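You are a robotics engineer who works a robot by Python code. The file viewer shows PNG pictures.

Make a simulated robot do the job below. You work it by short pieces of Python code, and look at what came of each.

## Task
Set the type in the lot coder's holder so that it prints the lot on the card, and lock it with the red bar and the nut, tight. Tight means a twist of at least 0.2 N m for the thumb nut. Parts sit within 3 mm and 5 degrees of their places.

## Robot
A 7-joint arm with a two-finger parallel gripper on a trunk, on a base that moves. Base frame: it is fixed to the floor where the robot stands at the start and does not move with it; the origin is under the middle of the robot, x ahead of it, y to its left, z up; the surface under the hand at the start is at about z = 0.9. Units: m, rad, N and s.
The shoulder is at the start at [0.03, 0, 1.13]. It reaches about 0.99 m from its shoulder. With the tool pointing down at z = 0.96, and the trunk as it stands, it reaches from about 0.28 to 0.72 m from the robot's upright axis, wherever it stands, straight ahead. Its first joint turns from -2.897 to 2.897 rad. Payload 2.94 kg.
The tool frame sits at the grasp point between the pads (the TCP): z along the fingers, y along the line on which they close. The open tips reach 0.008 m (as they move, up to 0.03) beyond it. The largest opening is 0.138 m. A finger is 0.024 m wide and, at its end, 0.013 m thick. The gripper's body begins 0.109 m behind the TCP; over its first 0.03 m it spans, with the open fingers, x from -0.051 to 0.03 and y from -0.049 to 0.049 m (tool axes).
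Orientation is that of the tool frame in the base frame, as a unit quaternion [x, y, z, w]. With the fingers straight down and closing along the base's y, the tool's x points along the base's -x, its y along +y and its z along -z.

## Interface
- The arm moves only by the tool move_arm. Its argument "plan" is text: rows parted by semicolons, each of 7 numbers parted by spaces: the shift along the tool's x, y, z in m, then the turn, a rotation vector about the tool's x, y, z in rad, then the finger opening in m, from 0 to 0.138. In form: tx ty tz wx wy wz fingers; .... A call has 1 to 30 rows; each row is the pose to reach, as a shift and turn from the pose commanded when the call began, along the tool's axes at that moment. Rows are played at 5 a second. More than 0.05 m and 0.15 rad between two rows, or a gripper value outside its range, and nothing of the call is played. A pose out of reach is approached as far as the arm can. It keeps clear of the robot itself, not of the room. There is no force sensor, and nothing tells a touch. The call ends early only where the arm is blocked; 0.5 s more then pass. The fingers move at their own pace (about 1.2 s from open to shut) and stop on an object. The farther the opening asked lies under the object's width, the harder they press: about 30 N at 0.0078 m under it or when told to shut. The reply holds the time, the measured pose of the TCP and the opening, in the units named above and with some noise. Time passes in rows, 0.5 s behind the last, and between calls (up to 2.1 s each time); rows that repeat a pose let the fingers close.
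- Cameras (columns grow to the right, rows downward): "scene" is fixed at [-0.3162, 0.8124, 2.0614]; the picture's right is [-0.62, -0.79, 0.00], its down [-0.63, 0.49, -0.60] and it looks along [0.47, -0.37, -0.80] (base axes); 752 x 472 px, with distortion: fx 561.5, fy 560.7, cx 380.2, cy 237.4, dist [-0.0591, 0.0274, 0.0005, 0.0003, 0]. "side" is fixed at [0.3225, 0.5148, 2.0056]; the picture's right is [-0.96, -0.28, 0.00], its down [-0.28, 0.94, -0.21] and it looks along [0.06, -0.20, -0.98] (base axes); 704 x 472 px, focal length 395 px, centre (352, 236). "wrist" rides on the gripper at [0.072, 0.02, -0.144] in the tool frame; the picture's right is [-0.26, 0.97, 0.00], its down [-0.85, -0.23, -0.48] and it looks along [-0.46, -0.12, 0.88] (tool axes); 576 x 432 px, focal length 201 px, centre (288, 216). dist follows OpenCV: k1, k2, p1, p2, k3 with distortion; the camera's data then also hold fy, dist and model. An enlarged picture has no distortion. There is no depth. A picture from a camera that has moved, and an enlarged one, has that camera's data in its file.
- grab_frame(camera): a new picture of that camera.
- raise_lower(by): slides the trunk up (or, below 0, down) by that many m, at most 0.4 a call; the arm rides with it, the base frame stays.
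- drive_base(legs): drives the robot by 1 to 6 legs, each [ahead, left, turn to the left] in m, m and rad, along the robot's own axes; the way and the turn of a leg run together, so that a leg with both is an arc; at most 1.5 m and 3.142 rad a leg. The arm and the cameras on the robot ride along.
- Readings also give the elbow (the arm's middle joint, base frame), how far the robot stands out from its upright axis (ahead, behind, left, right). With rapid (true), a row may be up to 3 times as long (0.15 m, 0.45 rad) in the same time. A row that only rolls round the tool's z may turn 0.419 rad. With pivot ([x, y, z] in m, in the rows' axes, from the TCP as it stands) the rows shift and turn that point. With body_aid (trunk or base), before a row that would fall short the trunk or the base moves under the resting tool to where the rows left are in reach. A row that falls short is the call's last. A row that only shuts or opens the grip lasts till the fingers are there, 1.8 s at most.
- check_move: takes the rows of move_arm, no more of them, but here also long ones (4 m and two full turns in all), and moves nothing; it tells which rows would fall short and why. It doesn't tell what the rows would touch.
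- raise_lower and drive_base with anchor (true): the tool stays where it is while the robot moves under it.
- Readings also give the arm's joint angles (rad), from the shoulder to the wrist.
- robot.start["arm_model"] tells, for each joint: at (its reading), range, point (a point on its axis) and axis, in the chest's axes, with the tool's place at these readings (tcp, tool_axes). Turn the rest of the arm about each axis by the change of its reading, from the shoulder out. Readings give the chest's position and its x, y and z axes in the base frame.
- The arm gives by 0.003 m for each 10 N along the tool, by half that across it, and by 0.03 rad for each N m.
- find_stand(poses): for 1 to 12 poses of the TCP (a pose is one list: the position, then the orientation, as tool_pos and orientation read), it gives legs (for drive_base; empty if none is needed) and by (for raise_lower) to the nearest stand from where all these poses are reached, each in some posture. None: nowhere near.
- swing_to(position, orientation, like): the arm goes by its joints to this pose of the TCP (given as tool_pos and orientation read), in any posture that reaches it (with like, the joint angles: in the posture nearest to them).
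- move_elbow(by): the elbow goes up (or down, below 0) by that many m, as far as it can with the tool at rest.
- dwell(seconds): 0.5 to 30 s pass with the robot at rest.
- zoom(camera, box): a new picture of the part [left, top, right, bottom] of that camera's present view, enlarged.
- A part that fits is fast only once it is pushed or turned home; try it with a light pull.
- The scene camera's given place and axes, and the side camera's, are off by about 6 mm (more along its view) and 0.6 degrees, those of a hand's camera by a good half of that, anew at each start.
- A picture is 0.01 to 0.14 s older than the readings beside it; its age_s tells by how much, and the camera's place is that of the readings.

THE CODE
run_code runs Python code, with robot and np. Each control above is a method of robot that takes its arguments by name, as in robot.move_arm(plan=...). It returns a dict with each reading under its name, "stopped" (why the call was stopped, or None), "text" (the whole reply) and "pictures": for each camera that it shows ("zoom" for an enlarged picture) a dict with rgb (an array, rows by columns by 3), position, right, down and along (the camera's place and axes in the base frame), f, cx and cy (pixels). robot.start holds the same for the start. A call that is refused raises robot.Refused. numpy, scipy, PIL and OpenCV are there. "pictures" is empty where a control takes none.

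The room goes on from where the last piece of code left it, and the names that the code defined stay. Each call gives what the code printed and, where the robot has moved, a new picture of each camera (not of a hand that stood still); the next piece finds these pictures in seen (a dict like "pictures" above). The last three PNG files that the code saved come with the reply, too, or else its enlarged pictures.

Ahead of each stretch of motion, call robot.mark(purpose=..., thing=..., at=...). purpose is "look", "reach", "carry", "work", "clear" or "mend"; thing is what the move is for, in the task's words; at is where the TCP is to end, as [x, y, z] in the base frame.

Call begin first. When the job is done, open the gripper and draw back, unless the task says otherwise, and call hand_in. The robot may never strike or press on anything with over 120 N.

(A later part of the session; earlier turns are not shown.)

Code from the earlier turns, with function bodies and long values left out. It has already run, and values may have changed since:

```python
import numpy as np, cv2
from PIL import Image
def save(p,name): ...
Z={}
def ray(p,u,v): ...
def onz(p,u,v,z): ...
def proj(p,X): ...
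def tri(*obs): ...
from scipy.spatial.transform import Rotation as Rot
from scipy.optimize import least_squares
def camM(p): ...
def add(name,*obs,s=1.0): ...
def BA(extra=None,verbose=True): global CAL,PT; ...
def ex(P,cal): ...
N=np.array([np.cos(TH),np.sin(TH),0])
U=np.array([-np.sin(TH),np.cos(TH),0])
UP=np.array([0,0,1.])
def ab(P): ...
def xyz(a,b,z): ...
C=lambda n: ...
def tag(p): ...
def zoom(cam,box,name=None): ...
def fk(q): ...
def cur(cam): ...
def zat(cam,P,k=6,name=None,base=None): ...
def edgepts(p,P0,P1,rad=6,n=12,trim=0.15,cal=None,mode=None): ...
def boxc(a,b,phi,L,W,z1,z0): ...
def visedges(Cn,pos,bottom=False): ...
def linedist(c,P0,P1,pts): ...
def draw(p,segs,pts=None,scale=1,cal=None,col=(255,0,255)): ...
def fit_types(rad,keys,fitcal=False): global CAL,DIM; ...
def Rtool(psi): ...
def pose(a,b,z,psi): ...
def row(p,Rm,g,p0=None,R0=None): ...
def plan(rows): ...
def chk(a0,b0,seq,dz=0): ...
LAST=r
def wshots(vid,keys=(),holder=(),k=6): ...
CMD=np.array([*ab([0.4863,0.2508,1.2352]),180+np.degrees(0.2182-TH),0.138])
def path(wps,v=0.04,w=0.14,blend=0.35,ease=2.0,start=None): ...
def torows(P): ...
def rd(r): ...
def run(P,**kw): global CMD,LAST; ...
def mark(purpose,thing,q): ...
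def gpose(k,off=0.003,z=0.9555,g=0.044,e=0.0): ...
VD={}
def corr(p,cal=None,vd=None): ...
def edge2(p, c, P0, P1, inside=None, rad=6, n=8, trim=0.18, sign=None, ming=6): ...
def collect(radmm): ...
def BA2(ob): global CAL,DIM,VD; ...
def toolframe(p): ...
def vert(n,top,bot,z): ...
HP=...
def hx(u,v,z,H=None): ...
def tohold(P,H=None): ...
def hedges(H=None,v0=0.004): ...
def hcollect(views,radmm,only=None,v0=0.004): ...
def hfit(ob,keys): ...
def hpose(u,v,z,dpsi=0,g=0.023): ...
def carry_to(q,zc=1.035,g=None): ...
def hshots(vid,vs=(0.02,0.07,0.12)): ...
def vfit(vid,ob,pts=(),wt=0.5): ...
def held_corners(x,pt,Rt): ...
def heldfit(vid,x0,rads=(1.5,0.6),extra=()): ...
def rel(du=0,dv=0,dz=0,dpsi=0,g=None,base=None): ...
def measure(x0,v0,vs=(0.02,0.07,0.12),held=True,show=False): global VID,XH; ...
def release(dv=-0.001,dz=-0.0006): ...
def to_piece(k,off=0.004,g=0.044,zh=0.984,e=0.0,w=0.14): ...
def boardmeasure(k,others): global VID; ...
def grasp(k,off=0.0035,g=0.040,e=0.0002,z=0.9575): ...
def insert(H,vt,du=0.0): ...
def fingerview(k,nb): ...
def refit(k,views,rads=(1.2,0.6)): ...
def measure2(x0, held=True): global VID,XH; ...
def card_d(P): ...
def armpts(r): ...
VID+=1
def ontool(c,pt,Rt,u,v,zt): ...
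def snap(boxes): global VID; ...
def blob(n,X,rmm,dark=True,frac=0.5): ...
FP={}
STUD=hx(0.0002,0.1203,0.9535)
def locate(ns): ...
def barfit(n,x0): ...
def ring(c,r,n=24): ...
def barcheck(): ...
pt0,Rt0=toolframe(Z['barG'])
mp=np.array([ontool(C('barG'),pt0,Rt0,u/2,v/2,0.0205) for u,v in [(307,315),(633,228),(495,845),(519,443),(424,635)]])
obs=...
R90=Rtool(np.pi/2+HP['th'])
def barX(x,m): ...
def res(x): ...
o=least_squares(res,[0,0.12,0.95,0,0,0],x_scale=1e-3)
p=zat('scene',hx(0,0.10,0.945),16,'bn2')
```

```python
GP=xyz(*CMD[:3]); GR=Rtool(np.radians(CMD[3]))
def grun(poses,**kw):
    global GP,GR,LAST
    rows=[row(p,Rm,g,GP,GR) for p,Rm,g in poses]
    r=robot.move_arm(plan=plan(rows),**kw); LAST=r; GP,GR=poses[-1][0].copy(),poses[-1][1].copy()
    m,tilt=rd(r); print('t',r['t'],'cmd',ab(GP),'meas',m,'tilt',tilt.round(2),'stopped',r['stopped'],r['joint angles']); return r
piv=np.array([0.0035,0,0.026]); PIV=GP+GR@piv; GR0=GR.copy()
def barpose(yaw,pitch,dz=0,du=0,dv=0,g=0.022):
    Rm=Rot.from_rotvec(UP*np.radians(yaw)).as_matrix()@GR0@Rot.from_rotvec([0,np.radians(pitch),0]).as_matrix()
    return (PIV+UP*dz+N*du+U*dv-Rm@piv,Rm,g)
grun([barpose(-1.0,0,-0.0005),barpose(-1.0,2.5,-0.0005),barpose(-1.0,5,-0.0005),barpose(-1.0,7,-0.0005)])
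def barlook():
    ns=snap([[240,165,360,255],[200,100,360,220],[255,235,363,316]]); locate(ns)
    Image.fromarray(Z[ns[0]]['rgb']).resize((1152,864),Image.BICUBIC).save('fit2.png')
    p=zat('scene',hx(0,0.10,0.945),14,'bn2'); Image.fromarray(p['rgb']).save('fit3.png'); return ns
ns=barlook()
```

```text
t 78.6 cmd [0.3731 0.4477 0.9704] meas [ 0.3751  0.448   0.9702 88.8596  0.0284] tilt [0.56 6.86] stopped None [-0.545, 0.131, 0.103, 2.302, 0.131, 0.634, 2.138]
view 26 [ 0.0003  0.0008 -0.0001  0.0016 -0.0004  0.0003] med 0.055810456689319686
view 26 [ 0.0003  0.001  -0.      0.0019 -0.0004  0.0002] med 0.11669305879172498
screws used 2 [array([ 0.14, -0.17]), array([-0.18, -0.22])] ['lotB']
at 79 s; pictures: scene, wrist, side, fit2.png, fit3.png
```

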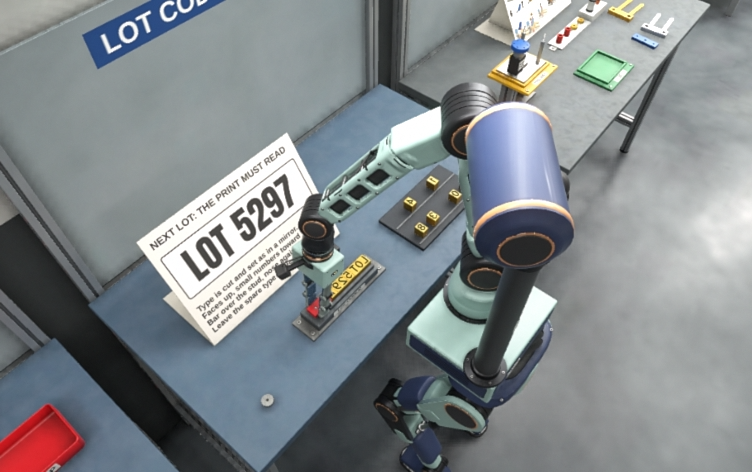

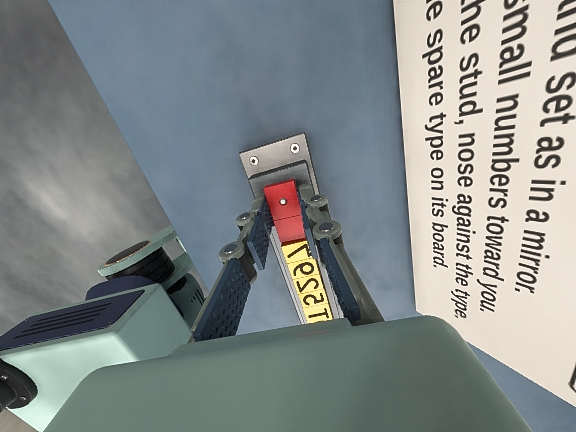

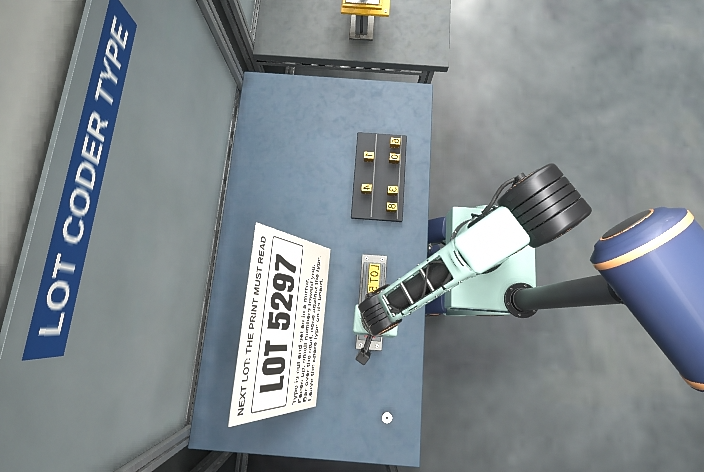

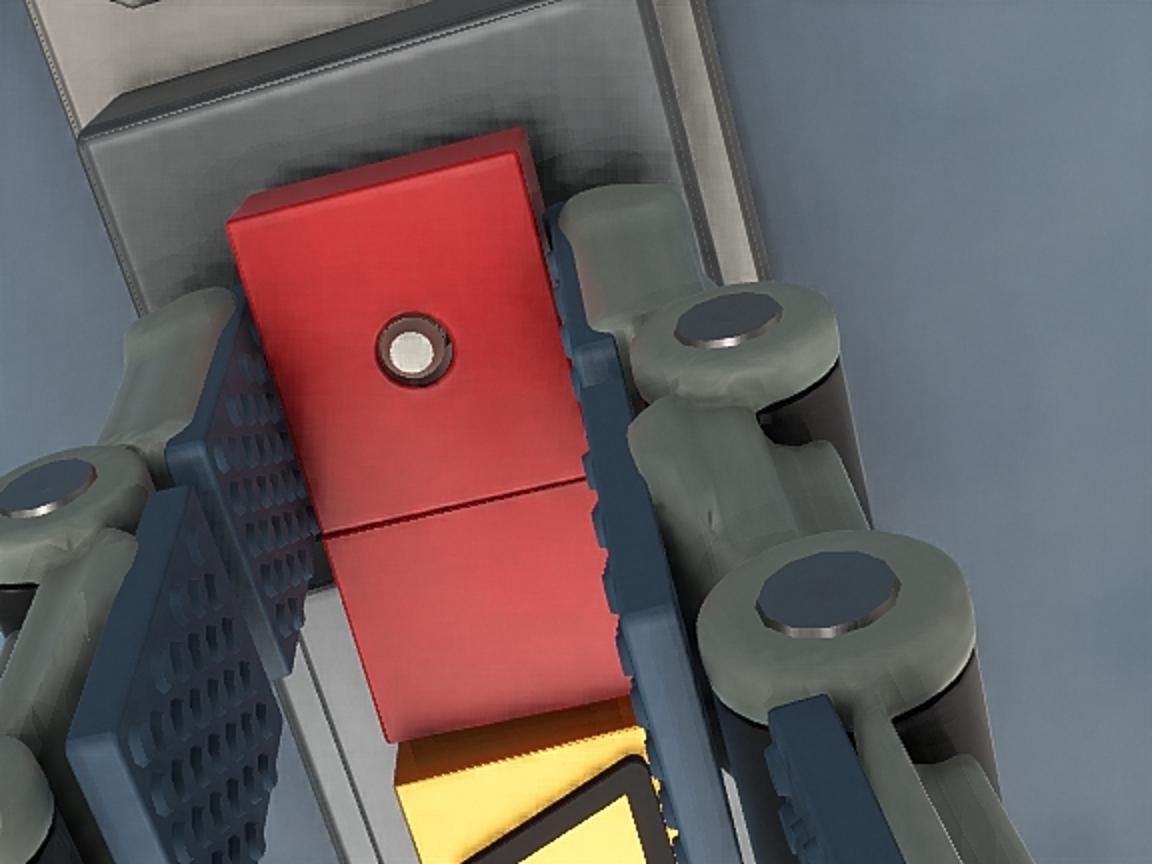

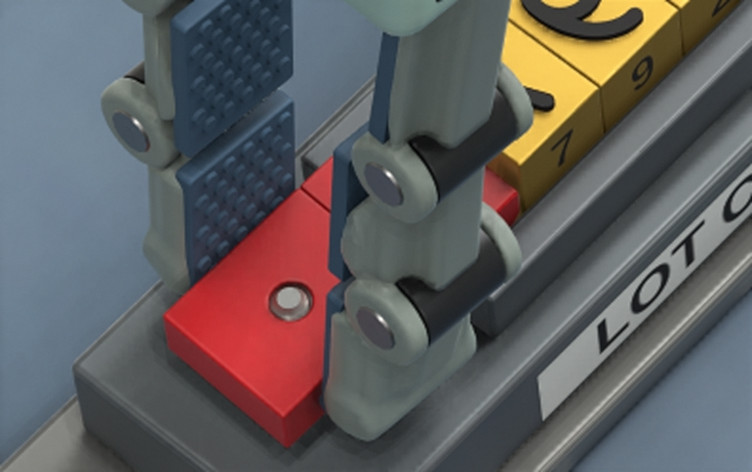

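```python
def barpnp(obs):
    def res(x): return np.concatenate([(proj(C(n),barX(x,m))[0]-np.array(uv)/s)*(1 if s==2 else 0.7) for n,uv,m,s in obs])
    o=least_squares(res,[0,0.12,0.95,0,0,0],x_scale=1e-3); print(o.x[:3],np.degrees(o.x[3:]),o.fun.round(1))
    for nm,m in [('nose bottom back',[-0.033,0.0137,0.0113]),('nose bottom front',[-0.033,-0.0137,0.0113]),('rail end back',[-0.024,0.0137,0.0113]),('rail end front',[-0.024,-0.0137,0.0113]),('tail bottom',[0.0157,0,0.0113]),('hole bottom',[0,0,0.0113]),('nose tip',[-0.039,0,0])]: print(nm,tohold(barX(o.x,m)))
    return o.x
NO=[*(mp[2]-mp[3])[:2],0]; SE=[*(mp[4]-mp[3])[:2],0]; n=ns[0]
x=barpnp([(n,(228,222),[0.0156,-0.0138,0],2),(n,(517,151),[0.0156,0.0138,0],2),(n,(415,350),[0,0,0],2),(n,(322,537),SE,2),(n,(387,742),NO,2),
('bn2',(165,319),[0.0156,0.0138,0],1),('bn2',(285,414),[0.0156,-0.0138,0],1),('bn2',(288,447),[0.0158,-0.0138,0.0113],1),('bn2',(517,192),NO,1),('bn2',(290,302),[0,0,0],1),('bn2',(302,188),[SE[0],-SE[1],0],1)])
pt,Rt=toolframe(Z[n]); print('tool',tohold(pt)); 
for m in ([-0.012,0.02,0.029],[0.012,0.02,0.029],[-0.012,-0.02,0.029]): print('tip',tohold(pt+Rt@np.array(m)))
```

```text
[0.0003 0.1201 0.9509] [-1.2602 -2.4491  1.8837] [-1.   0.7  0.1  0.  -0.4 -0.7  1.5 -2.4 -0.3  1.  -0.1 -2.6 -1.1  1.1
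  0.9  0.3 -0.4 -1.1  1.1 -0.5  0.6  1.7]
nose bottom back [0.0131 0.0862 0.9413]
nose bottom front [-0.0143  0.0871  0.9407]
rail end back [0.0134 0.0952 0.941 ]
rail end front [-0.014   0.0961  0.9403]
tail bottom [0.001  0.1353 0.939 ]
hole bottom [0.0005 0.1196 0.9396]
nose tip [-0.001   0.0811  0.9526]
tool [0.0004 0.1136 0.97  ]
tip [0.0204 0.1048 0.9399]
tip [0.021  0.1286 0.9429]
tip [-0.0196  0.1058  0.9397]
at 79 s; pictures: none, as the robot has not moved
```

```python
mark('carry','red bar',hpose(0,0.1136,0.962))
grun([barpose(-0.7,7,-0.003),barpose(-0.6,7,-0.006),barpose(-0.6,7,-0.008,dv=-0.0002),barpose(-0.6,7,-0.009,dv=-0.0004)])
ns=barlook(); pt,Rt=toolframe(Z[ns[0]]); print('tool',tohold(pt))
```

```text
t 79.8 cmd [0.3732 0.4473 0.9619] meas [ 0.3749  0.4483  0.9636 89.4126  0.0284] tilt [0.15 7.15] stopped None [-0.538, 0.148, 0.105, 2.307, 0.143, 0.614, 2.114]
view 27 [ 0.0001  0.     -0.      0.0001 -0.0001 -0.0001] med 0.058486969924653444
view 27 [ 0.0001  0.     -0.      0.0001 -0.0001 -0.0001] med 0.058486969924653444
screws used 2 [array([0.06, 0.09]), array([-0.03, -0.11])] []
tool [0.0008 0.1136 0.9632]
at 80 s; pictures: scene, wrist, side, fit2.png, fit3.png
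```

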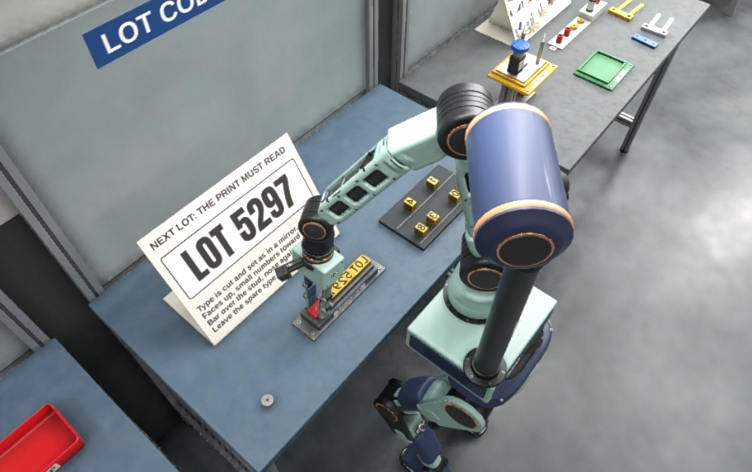

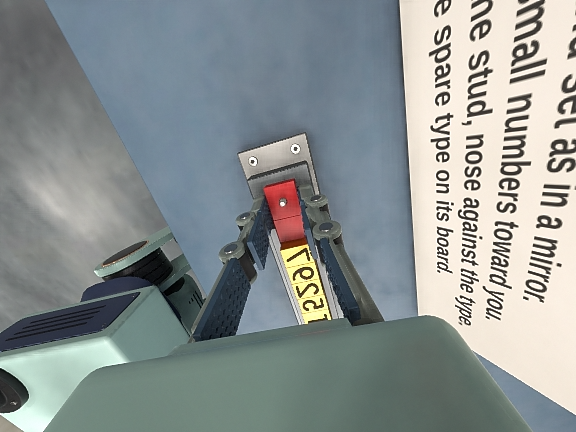

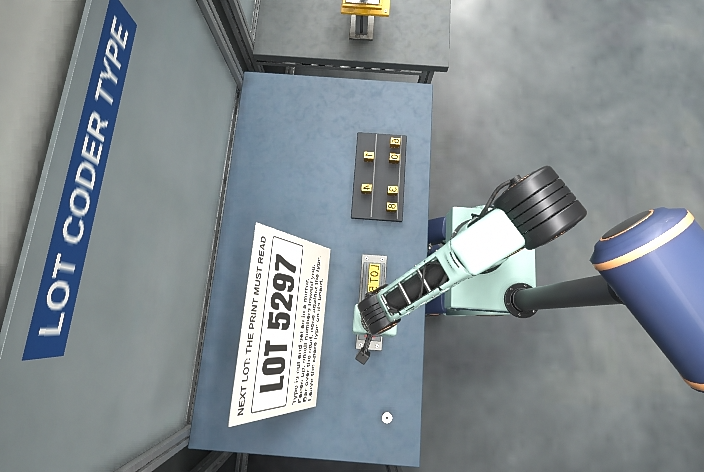

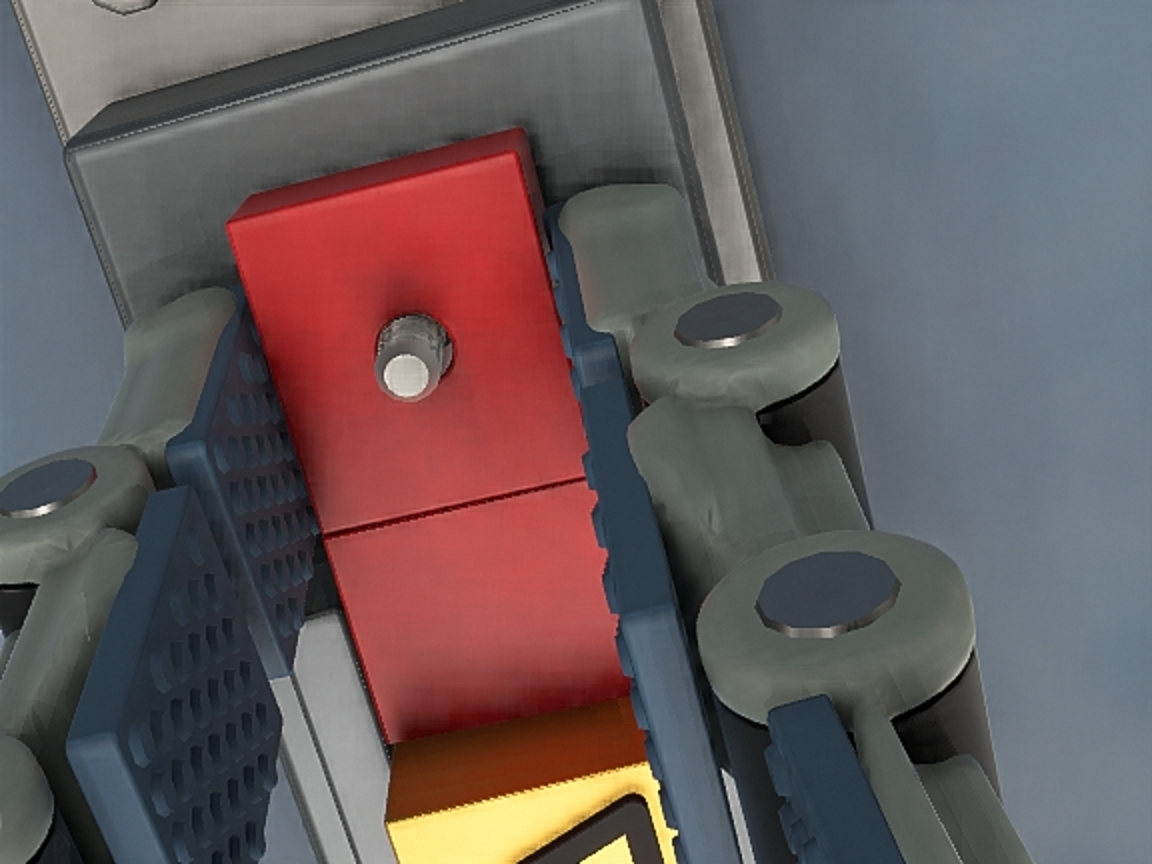

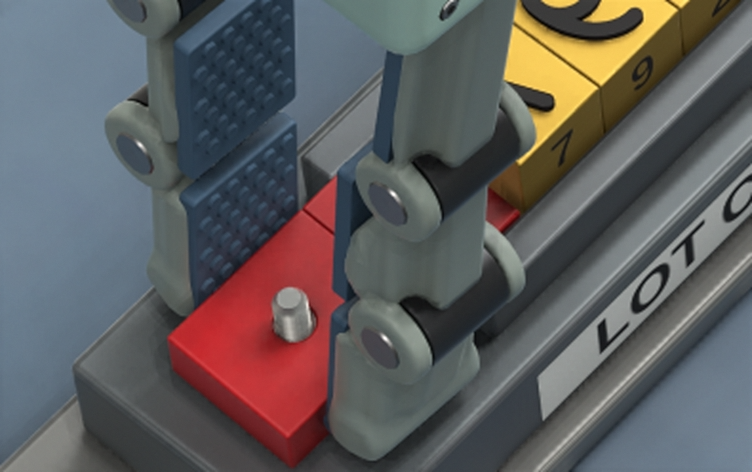

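```python
p=zoom('side',[357,398,417,438],'si_nut2'); p2=zoom('scene',[247,388,287,413],'sc_nut2')
a1=blob('si_nut2',PT['nut'],6,True,0.5); print(a1)
X,e=tri((C('si_nut2'),*a1),(C('sc_nut2'),380,226)); NUT=X; print(ab(X),e,np.abs(p2['rgb'].astype(float)-Z['sc_nut']['rgb']).mean())
print('dia',np.linalg.norm(onz(C('si_nut2'),292,235,X[2])-onz(C('si_nut2'),414,235,X[2])),'hole',np.linalg.norm(onz(C('si_nut2'),338,235,X[2])-onz(C('si_nut2'),368,235,X[2])))
print('thick',vert('sc_nut2',(396,320),(404,345),X[2]))
assert np.linalg.norm(X-PT['nut'])<0.004
mark('clear','red bar',hpose(0,0.1136,1.0))
grun([barpose(-0.6,7,-0.009,dv=-0.0004,g=0.040)])
nb=ab(NUT); st=np.array([*ab(GP),CMD[3]-0.6,0.040])
qn=[nb[0],nb[1],0.962,205,0.046]
P=path([[st[0],st[1]+0.004,1.008,st[3],0.042],[qn[0],qn[1],1.0,qn[3],0.046],qn],v=0.035,w=0.14,blend=0.6,start=st)+[np.array(qn)]
pit=np.maximum(0,7-np.array([1.5,3.5,5.5]+[7]*(len(P)-3)))
poses=[(xyz(*q[:3]),Rtool(np.radians(q[3]))@Rot.from_rotvec([0,np.radians(t),0]).as_matrix(),q[4]) for q,t in zip(P,pit)]
print(len(P),np.array(P[:4]))
chk_=robot.check_move(plan=plan([row(p,Rm,g,GP,GR) for p,Rm,g in poses]))['text']; print(chk_)
assert chk_.startswith('every row')
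mark('reach','thumb nut',[nb[0],nb[1],0.934])
grun(poses); CMD=np.array(qn,float)
ns=snap([[235,150,343,231]])
Image.fromarray(Z[ns[0]]['rgb']).resize((1152,864),Image.BICUBIC).save('fit.png')
p=zat('scene',hx(0,0.09,0.945),10,'bar_s'); Image.fromarray(p['rgb']).save('fit2.png')
p=zat('side',hx(0,0.07,0.945),7,'bar_d'); Image.fromarray(p['rgb']).save('fit3.png')
```

```text
(np.float64(352.9895287958115), np.float64(234.63089005235602))
[0.3146 0.67   0.9138] [0.0, 0.0] 7.630781193653084
dia 0.026911829282613407 hole 0.006617662936906596
thick (np.float64(0.009050000000000002), np.float64(2.268483565809321))
t 80.5 cmd [0.3732 0.4473 0.9619] meas [ 0.3738  0.4455  0.9611 89.2503  0.0397] tilt [0.16 7.15] stopped None [-0.534, 0.148, 0.105, 2.316, 0.145, 0.607, 2.108]
19 [[  0.3732   0.4486   0.9769  89.3233   0.0407]
 [  0.3709   0.4596   1.0032  93.9065   0.042 ]
 [  0.3669   0.4749   1.007  101.8268   0.0424]
 [  0.3628   0.4899   1.0066 109.7472   0.0427]]
every row is in reach
t 84.6 cmd [0.3146 0.67   0.962 ] meas [  0.3162   0.6698   0.9622 204.9449   0.046 ] tilt [0. 0.] stopped None [-0.812, 0.552, 0.428, 1.73, -0.276, 0.92, 0.922]
at 85 s; pictures: scene, wrist, side, fit.png, fit2.png, fit3.png
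```

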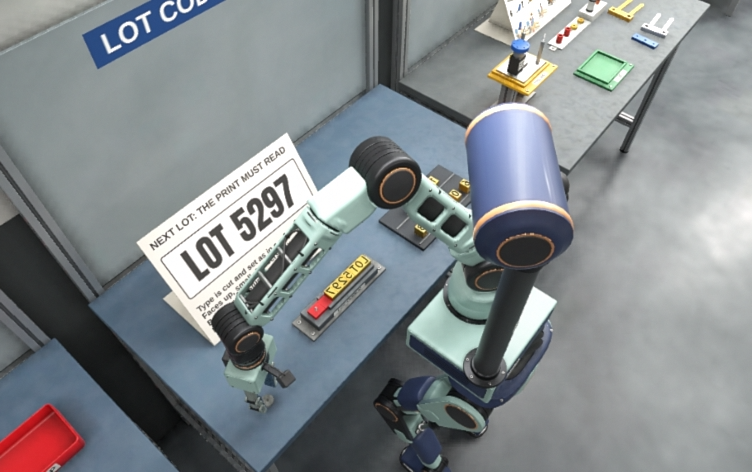

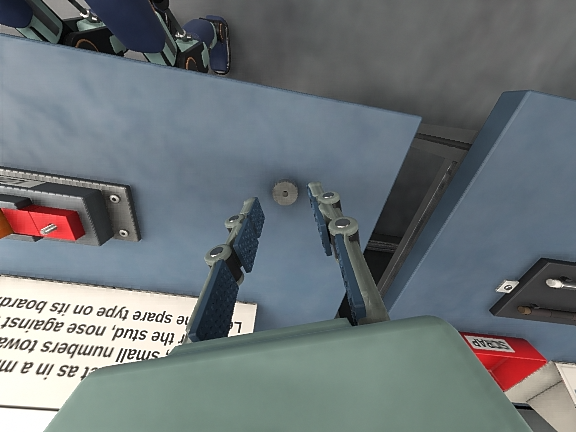

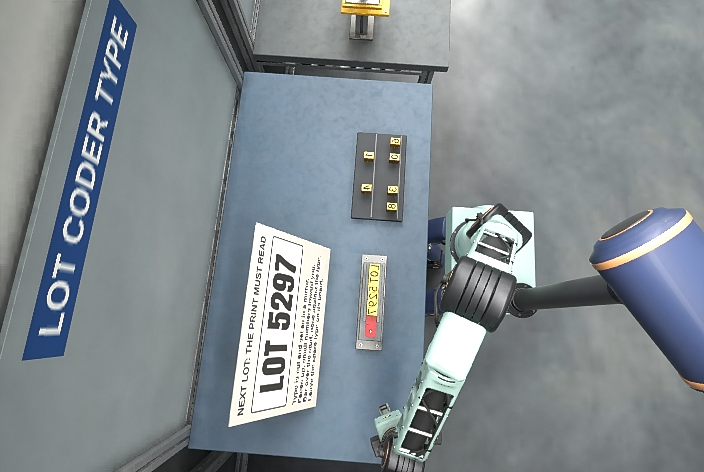

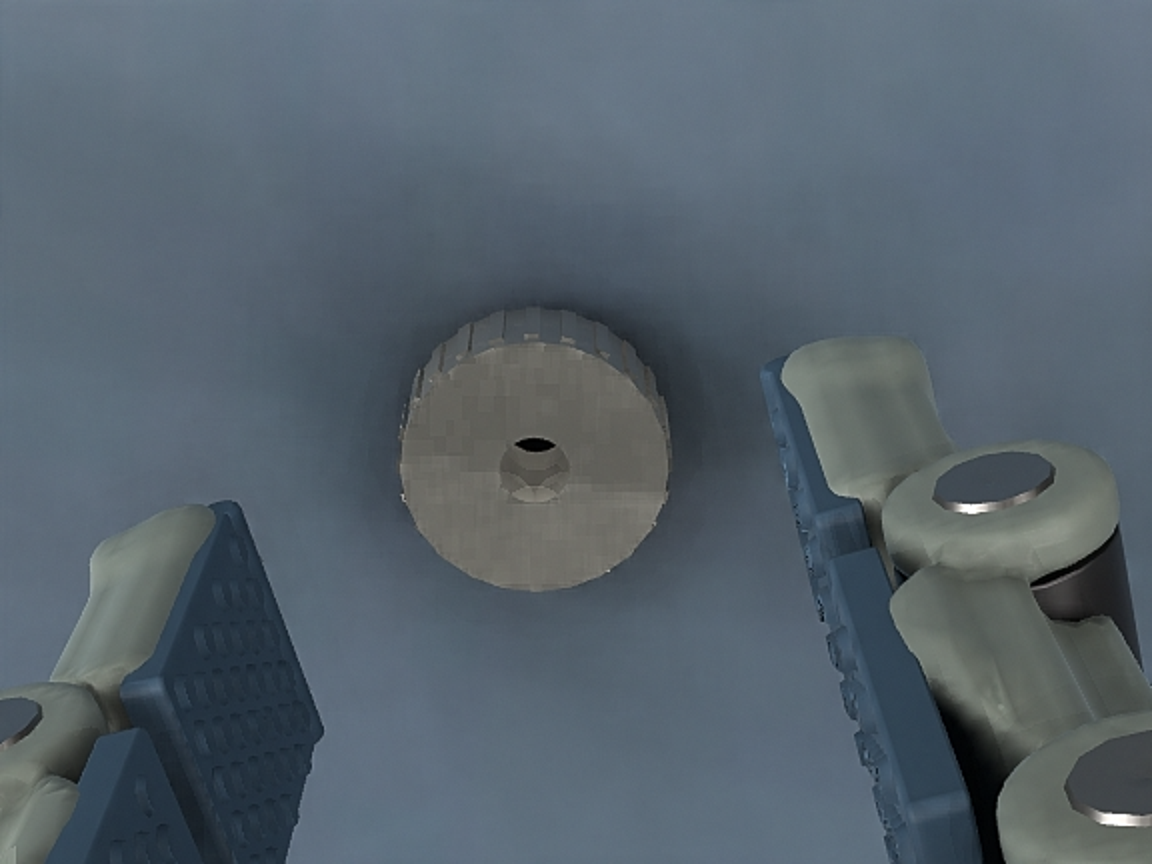

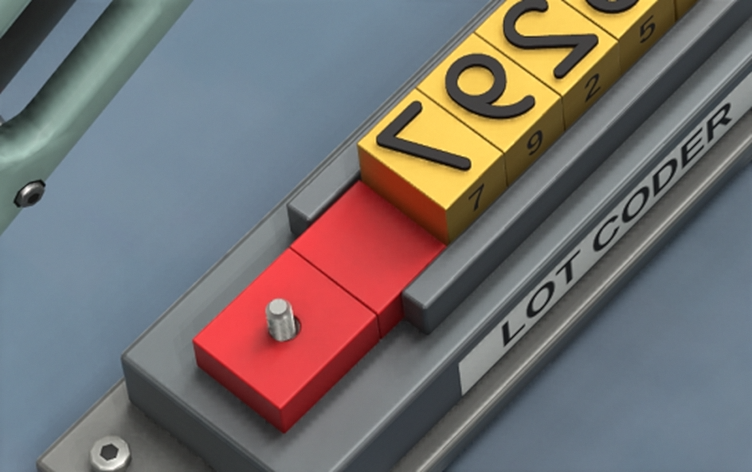

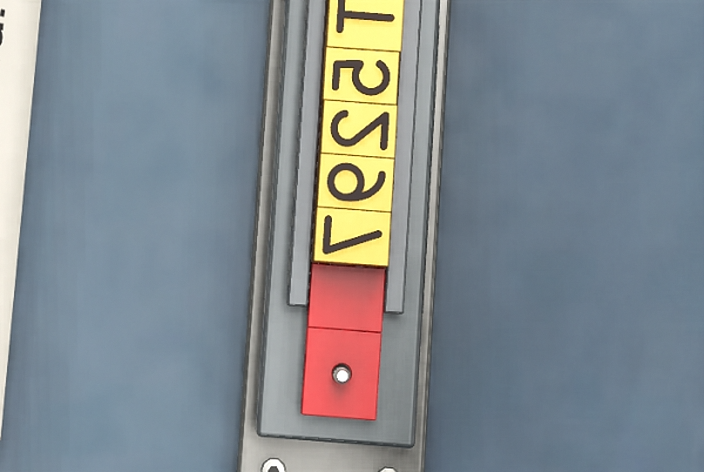

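```python
n=ns[0]; pt,Rt=toolframe(Z[n]); print('tool',ab(pt))
X,e=tri((C('si_nut2'),*a1),(C('sc_nut2'),380,226),(C(n),535/2,470/2)); print(ab(X),e)
def circfit(n,pts,zt):
    pt,Rt=toolframe(Z[n]); Q=np.array([ontool(C(n),pt,Rt,u,v,zt) for u,v in pts])[:,:2]
    o=least_squares(lambda x:np.linalg.norm(Q-x[:2],axis=1)-x[2],[*Q.mean(0),0.01],loss='soft_l1',f_scale=0.0002); return o.x,np.abs(o.fun).max()
top=np.array([(401,470),(669,462),(535,591),(535,343),(440,560),(630,558),(445,375),(625,372)])/2
for zt in (0.047,0.048,0.049): print(zt,circfit(n,top,zt),ontool(C(n),pt,Rt,535/2,470/2,zt))
print(vert(n,(535/2,343/2),(536/2,308/2),0.9138))
```

```text
tool [0.3151 0.6692 0.9615]
[0.3148 0.6698 0.9147] [0.0002, 0.0007, 0.0008]
0.047 (array([-0.0006, -0.0002,  0.013 ]), np.float64(0.0003403722213666336)) [-0.0005 -0.0002  0.047 ]
0.048 (array([-0.001 , -0.0003,  0.013 ]), np.float64(0.00034230430773001495)) [-0.0009 -0.0003  0.048 ]
0.049 (array([-0.0014, -0.0004,  0.0131]), np.float64(0.00034423604209633113)) [-0.0012 -0.0004  0.049 ]
(np.float64(0.010299999999999976), np.float64(0.019746941832722072))
at 85 s; pictures: none, as the robot has not moved
```

```python
q=np.array([CMD[0]+0.0007,CMD[1]+0.0002,0.9358,205,0.040])
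r=run(path([q],v=0.011,ease=1.0)+[np.array([*q[:4],0.021])]*2)
ns=snap([[235,160,331,232]]); n=ns[0]
Image.fromarray(Z[n]['rgb']).resize((1152,864),Image.BICUBIC).save('fit.png')
print(ab(toolframe(Z[n])[0]))
p=zat('scene',NUT,14,'nutg_s'); Image.fromarray(p['rgb']).save('fit2.png')
```

```text
t 86.6 rows 6 cmd [  0.3153   0.6702   0.9358 205.       0.021 ] meas [  0.3148   0.6688   0.935  204.9449   0.0262] tilt [0. 0.] stopped None
  q [-0.824, 0.592, 0.408, 1.749, -0.297, 0.862, 0.935] elbow [0.2483 0.3905 1.4115] chest z 1.1291
[0.3145 0.6686 0.935 ]
at 87 s; pictures: scene, wrist, side, fit.png, fit2.png
```

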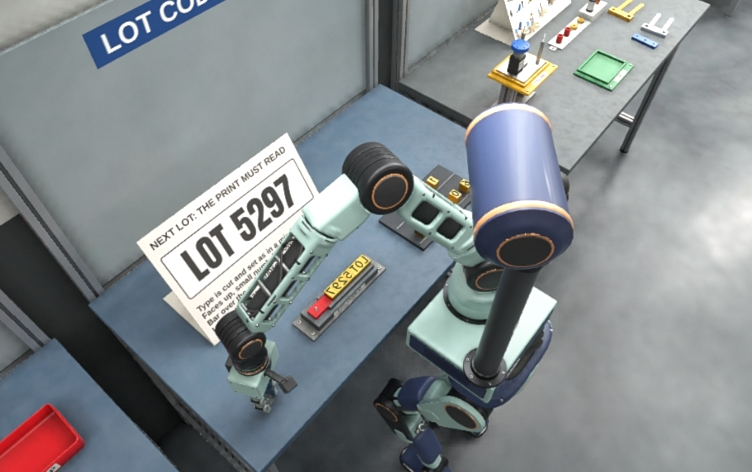

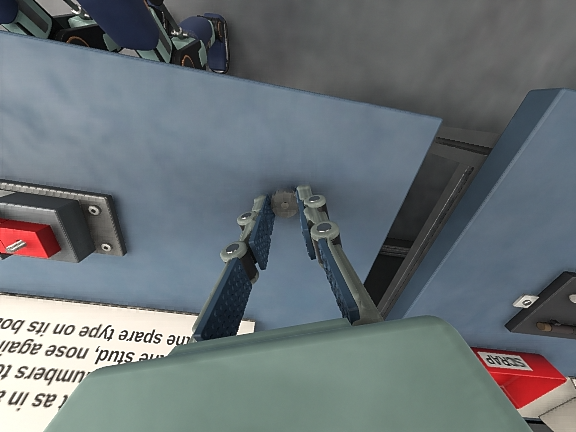

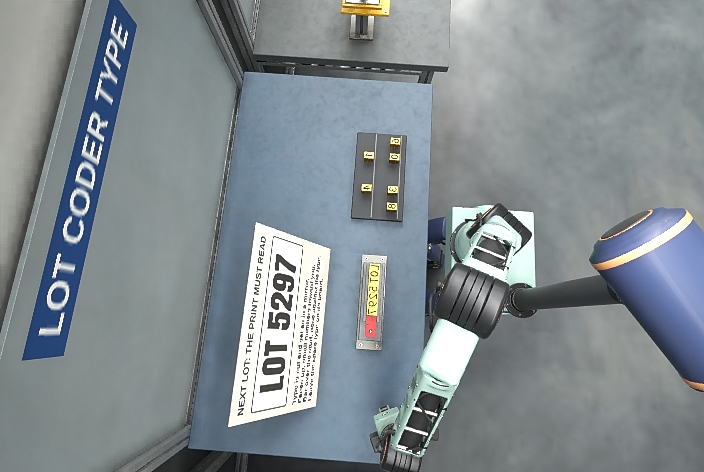

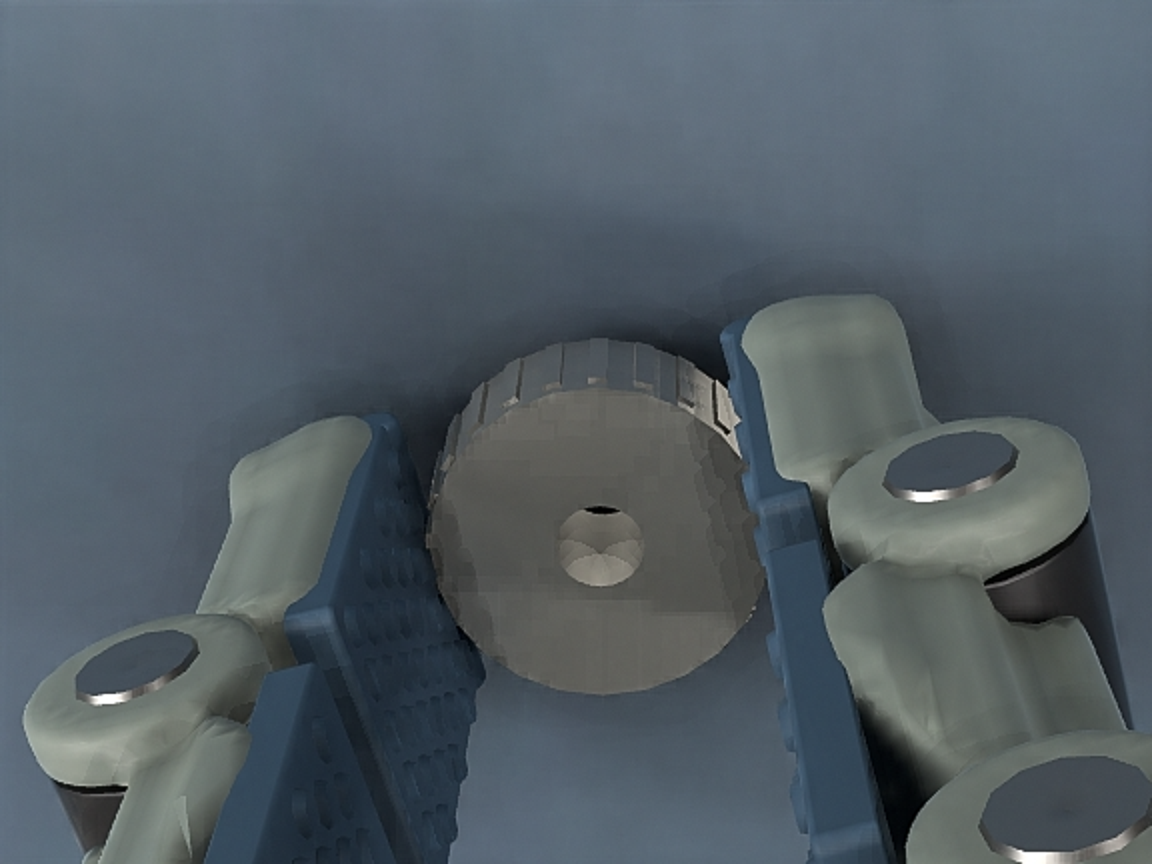

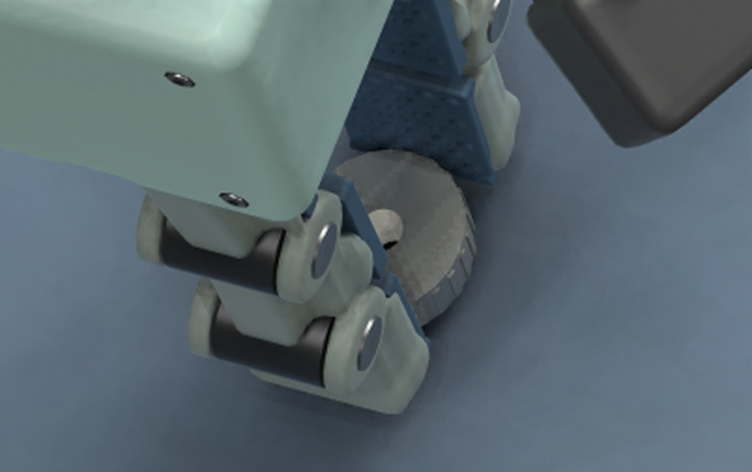

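```python
top=np.array([(430,540),(600,694),(600,389),(480,655),(720,655),(470,440),(720,432)])/2
pt,Rt=toolframe(Z[n])
for zt in (0.020,0.021,0.022): print(zt,circfit(n,top,zt),ontool(C(n),pt,Rt,600/2,546/2,zt))
NT=ontool(C(n),pt,Rt,600/2,546/2,0.021)
def nutpose(psi,z,g,du=0,dv=0,nt=None):
    nt=NT if nt is None else nt
    P_=hx(0.0002+du,0.1203+dv,z)-Rtool(np.radians(psi))@np.array([nt[0],nt[1],0]); return np.array([*ab(P_),psi,g])
q=nutpose(335,0.9885,0.021)
topq=q.copy(); topq[2]=1.002
P=path([[CMD[0],CMD[1],1.0,CMD[3],0.021],[q[0],q[1],1.015,q[3],0.021],topq],v=0.035,w=0.145,blend=0.9)+path([q],v=0.008,ease=1.0,start=topq)+[q]
chk_=robot.check_move(plan=plan(torows(P)))['text']; print(len(P),chk_); assert chk_.startswith('every row')
mark('carry','thumb nut',nutpose(335,0.984,0.021))
run(P)
b=cur('wrist'); print(proj(corr(b),[FP['scrLB'],FP['scrLF'],hx(0,-0.03,0.9575),STUD]))
ns=snap([[235,160,331,232]]); n=ns[0]
Image.fromarray(Z[n]['rgb']).resize((1152,864),Image.BICUBIC).save('fit.png')
p=zat('scene',STUD,14,'nut_s'); Image.fromarray(p['rgb']).save('fit2.png')
```

```text
0.02 (array([-0.0007, -0.    ,  0.013 ]), np.float64(0.00027525922455567606)) [-0.0005  0.      0.02  ]
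0.021 (array([-0.0011, -0.0002,  0.0131]), np.float64(0.0002771470644889022)) [-0.001  -0.0001  0.021 ]
0.022 (array([-0.0016, -0.0003,  0.0131]), np.float64(0.0002790365612784229)) [-0.0014 -0.0003  0.022 ]
23 every row is in reach
t 91.4 rows 23 cmd [  0.3744   0.4545   0.9885 335.       0.021 ] meas [  0.3744   0.4545   0.9895 334.886    0.0262] tilt [-0.22 -0.29] stopped None
  q [0.103, 0.229, 0.906, 2.192, -0.244, 0.826, -1.74] elbow [0.2083 0.226  1.4749] chest z 1.1289
[[248.6699 191.6665]
 [274.0324 216.7771]
 [441.7896  78.9824]
 [285.3162 199.9316]]
at 91 s; pictures: scene, wrist, side, fit.png, fit2.png
```

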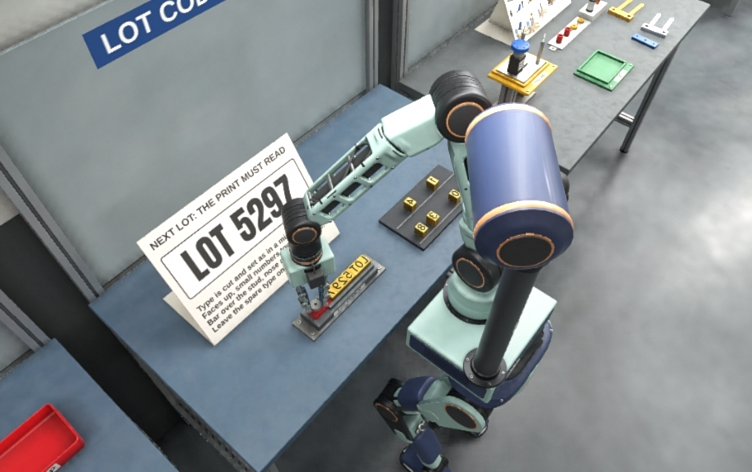

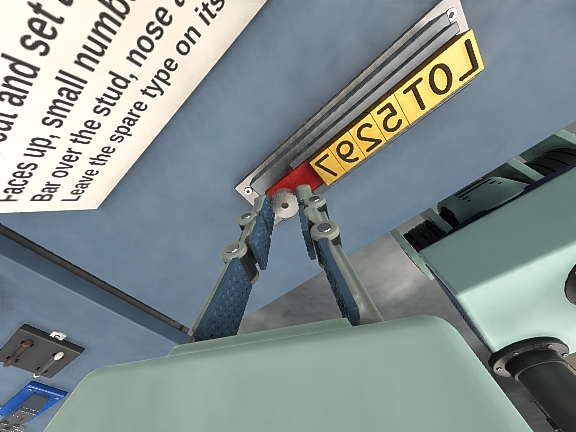

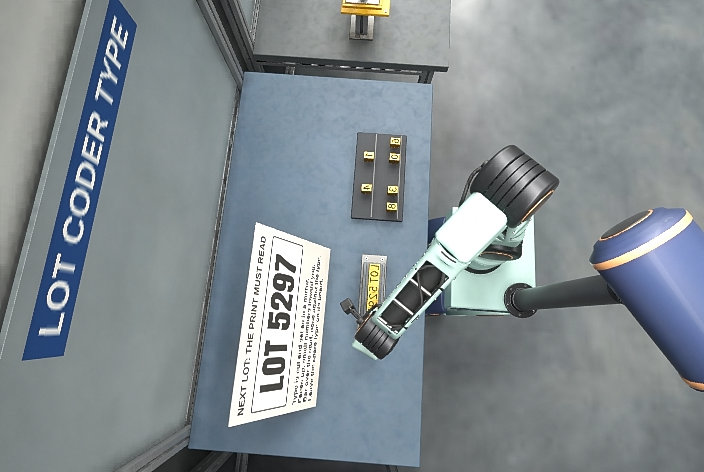

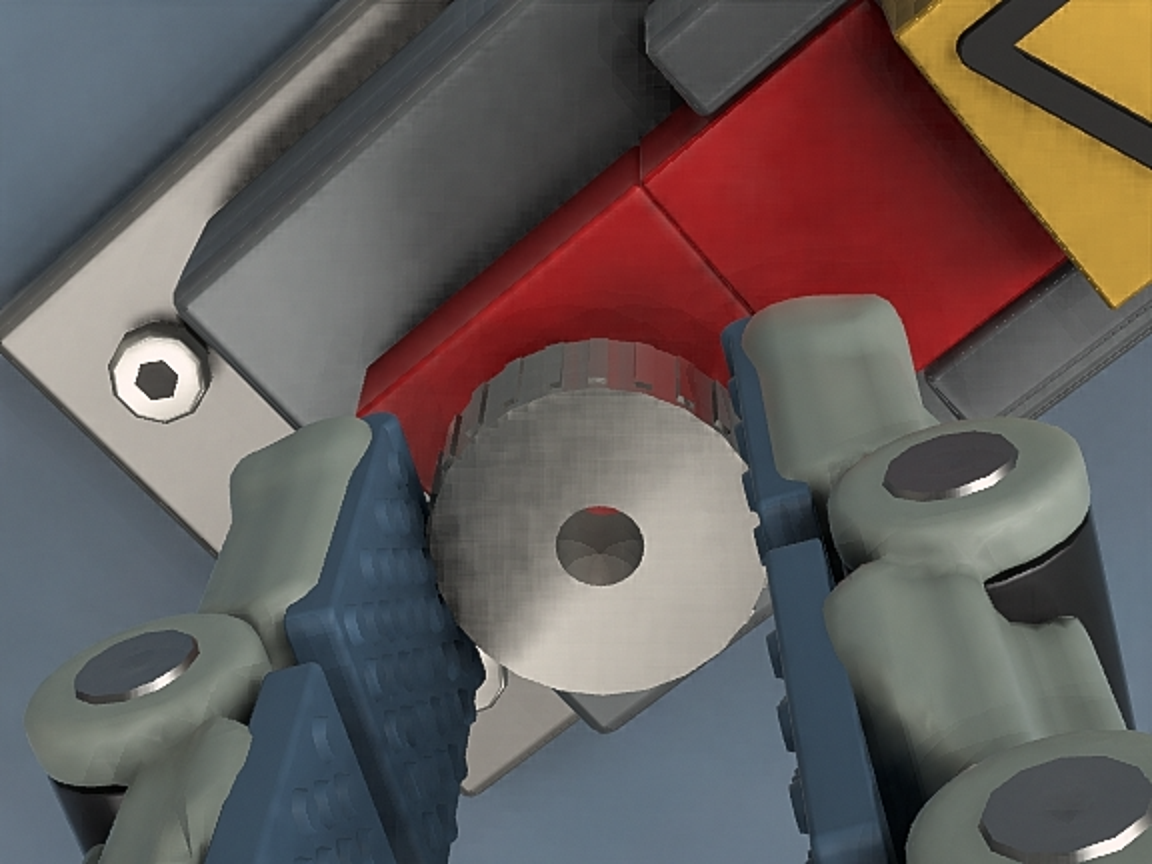

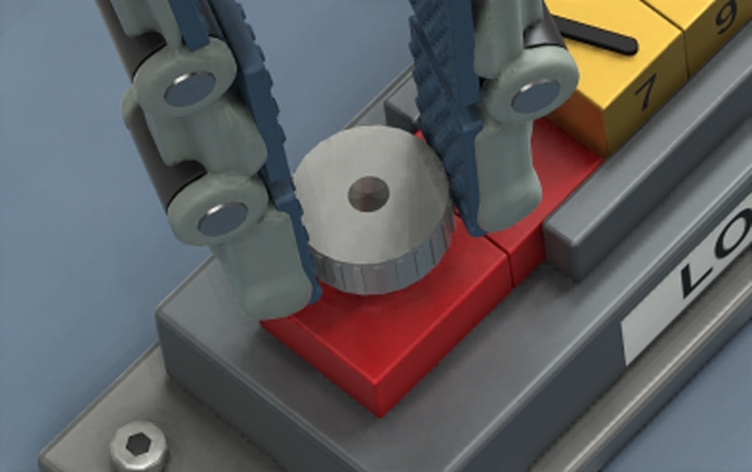

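```python
def locate2(n):
    vid=Z[n]['vid']; b=Z[f'w{vid}']; VD[vid]=np.zeros(6); vs=[n]
    for i,v in enumerate((-0.03,0.05)):
        m=f'l{i}_{vid}'; zat('wrist',hx(0,v,0.95),3.5,m,b)['vid']=vid; vs.append(m)
    for rad,rm in [(1.5,3.0),(0.6,2.6)]:
        pp=[]
        for nm in ('scrLB',):
            qq=blob(n,FP[nm],rm,True,0.35)
            if qq: pp+=[(n,FP[nm],qq)]*9
        ob=hcollect(vs[1:2],rad,['lotB','lotF','lotR','lotL'])+hcollect(vs,rad,['outB','endB'])
        vfit(vid,ob,pp)
    print([(proj(C(n_),X)[0]-uv).round(2) for n_,X,uv in pp[::9]],[o[1] for o in ob])
locate2(n)
pt,Rt=toolframe(Z[n]); print('tool',tohold(pt))
X,e=tri((C(n),600/2,546/2),(C('nut_s'),368,194)); print('nut top',tohold(X),e,Rt.T@(X-pt))
print('stud in scene',tohold(onz(C('bar_s'),279,307,0.9535)),'side',tohold(onz(C('bar_d'),342,375,0.9535)), tohold(tri((C('bar_s'),279,307),(C('bar_d'),342,375))[0]))
print('stud wrist4+scene',tohold(tri((C('bar_s'),279,307),(C('h2_wrist4'),274,209))[0]))
draw(Z['nut_s'],ring(X,0.0033)+ring(X,0.013)+[(STUD,STUD-0.01*UP),(X,X-0.01*UP)]+ring(STUD,0.003),scale=2).save('fit.png')
```

```text
view 30 [-0.0003 -0.0005  0.0001 -0.0008  0.0003 -0.0008] med 0.11954541373841228
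view 30 [-0.0003 -0.0004  0.0001 -0.0011  0.0003 -0.0007] med 0.07903062310291868
[array([-0.01, -0.12])] ['lotB', 'lotF', 'lotL', 'lotR', 'outB', 'outB']
tool [0.0011 0.1192 0.9881]
nut top [0.0003 0.1196 0.9671] [0.0, 0.0] [-0.001  -0.0001  0.021 ]
stud in scene [-0.0006  0.1209  0.9535] side [0.0005 0.1203 0.9535] [0.0003 0.1203 0.9517]
stud wrist4+scene [-0.0001  0.1205  0.9525]
at 91 s; pictures: fit.png
```

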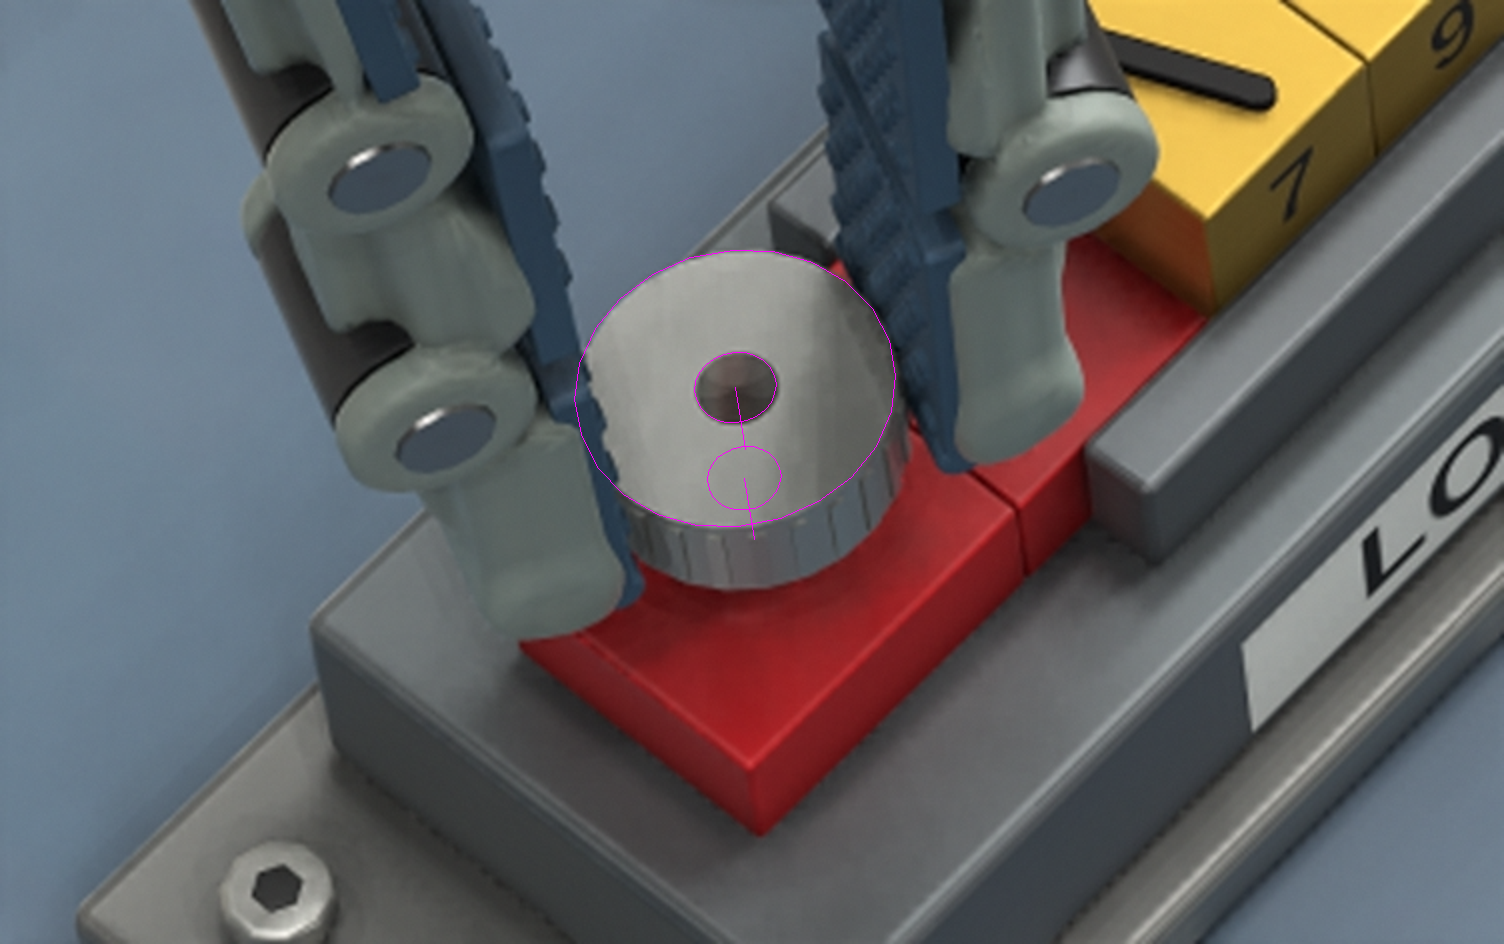

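```python
run([rel(-0.0002,0.0007,-0.0015),rel(-0.0002,0.0007,-0.0035),rel(-0.0002,0.0007,-0.0055),rel(-0.0002,0.0007,-0.0075)])
def nutlook(loc=True):
    ns=snap([[235,160,331,232]]); n=ns[0]
    if loc: locate2(n)
    pt,Rt=toolframe(Z[n]); print('tool',tohold(pt),'nut top by hand',tohold(pt+Rt@NT))
    p=zat('scene',STUD,14,f'nut_s{VID}')
    im=Image.new('RGB',(1328,472)); im.paste(Image.fromarray(Z[n]['rgb']),(0,0)); im.paste(Image.fromarray(p['rgb']),(576,0)); im.save('fit.png'); return n
n=nutlook()
```

```text
t 92.5 rows 4 cmd [  0.3742   0.4552   0.981  335.       0.021 ] meas [  0.3746   0.4556   0.9821 334.7722   0.0262] tilt [-0.18 -0.18] stopped None
  q [0.086, 0.25, 0.895, 2.199, -0.269, 0.806, -1.716] elbow [0.2174 0.2295 1.473 ] chest z 1.1289
view 31 [-0.0003 -0.0001  0.0003  0.0001  0.0003 -0.0014] med 0.12081882734310692
view 31 [-0.0003  0.      0.0003 -0.0002  0.0002 -0.0014] med 0.08386555462627801
[array([-0.16, -0.09])] ['lotB', 'lotF', 'lotL', 'lotR', 'outB']
tool [0.0011 0.1202 0.9806] nut top by hand [0.0003 0.1207 0.9596]
at 93 s; pictures: scene, wrist, side, fit.png
```

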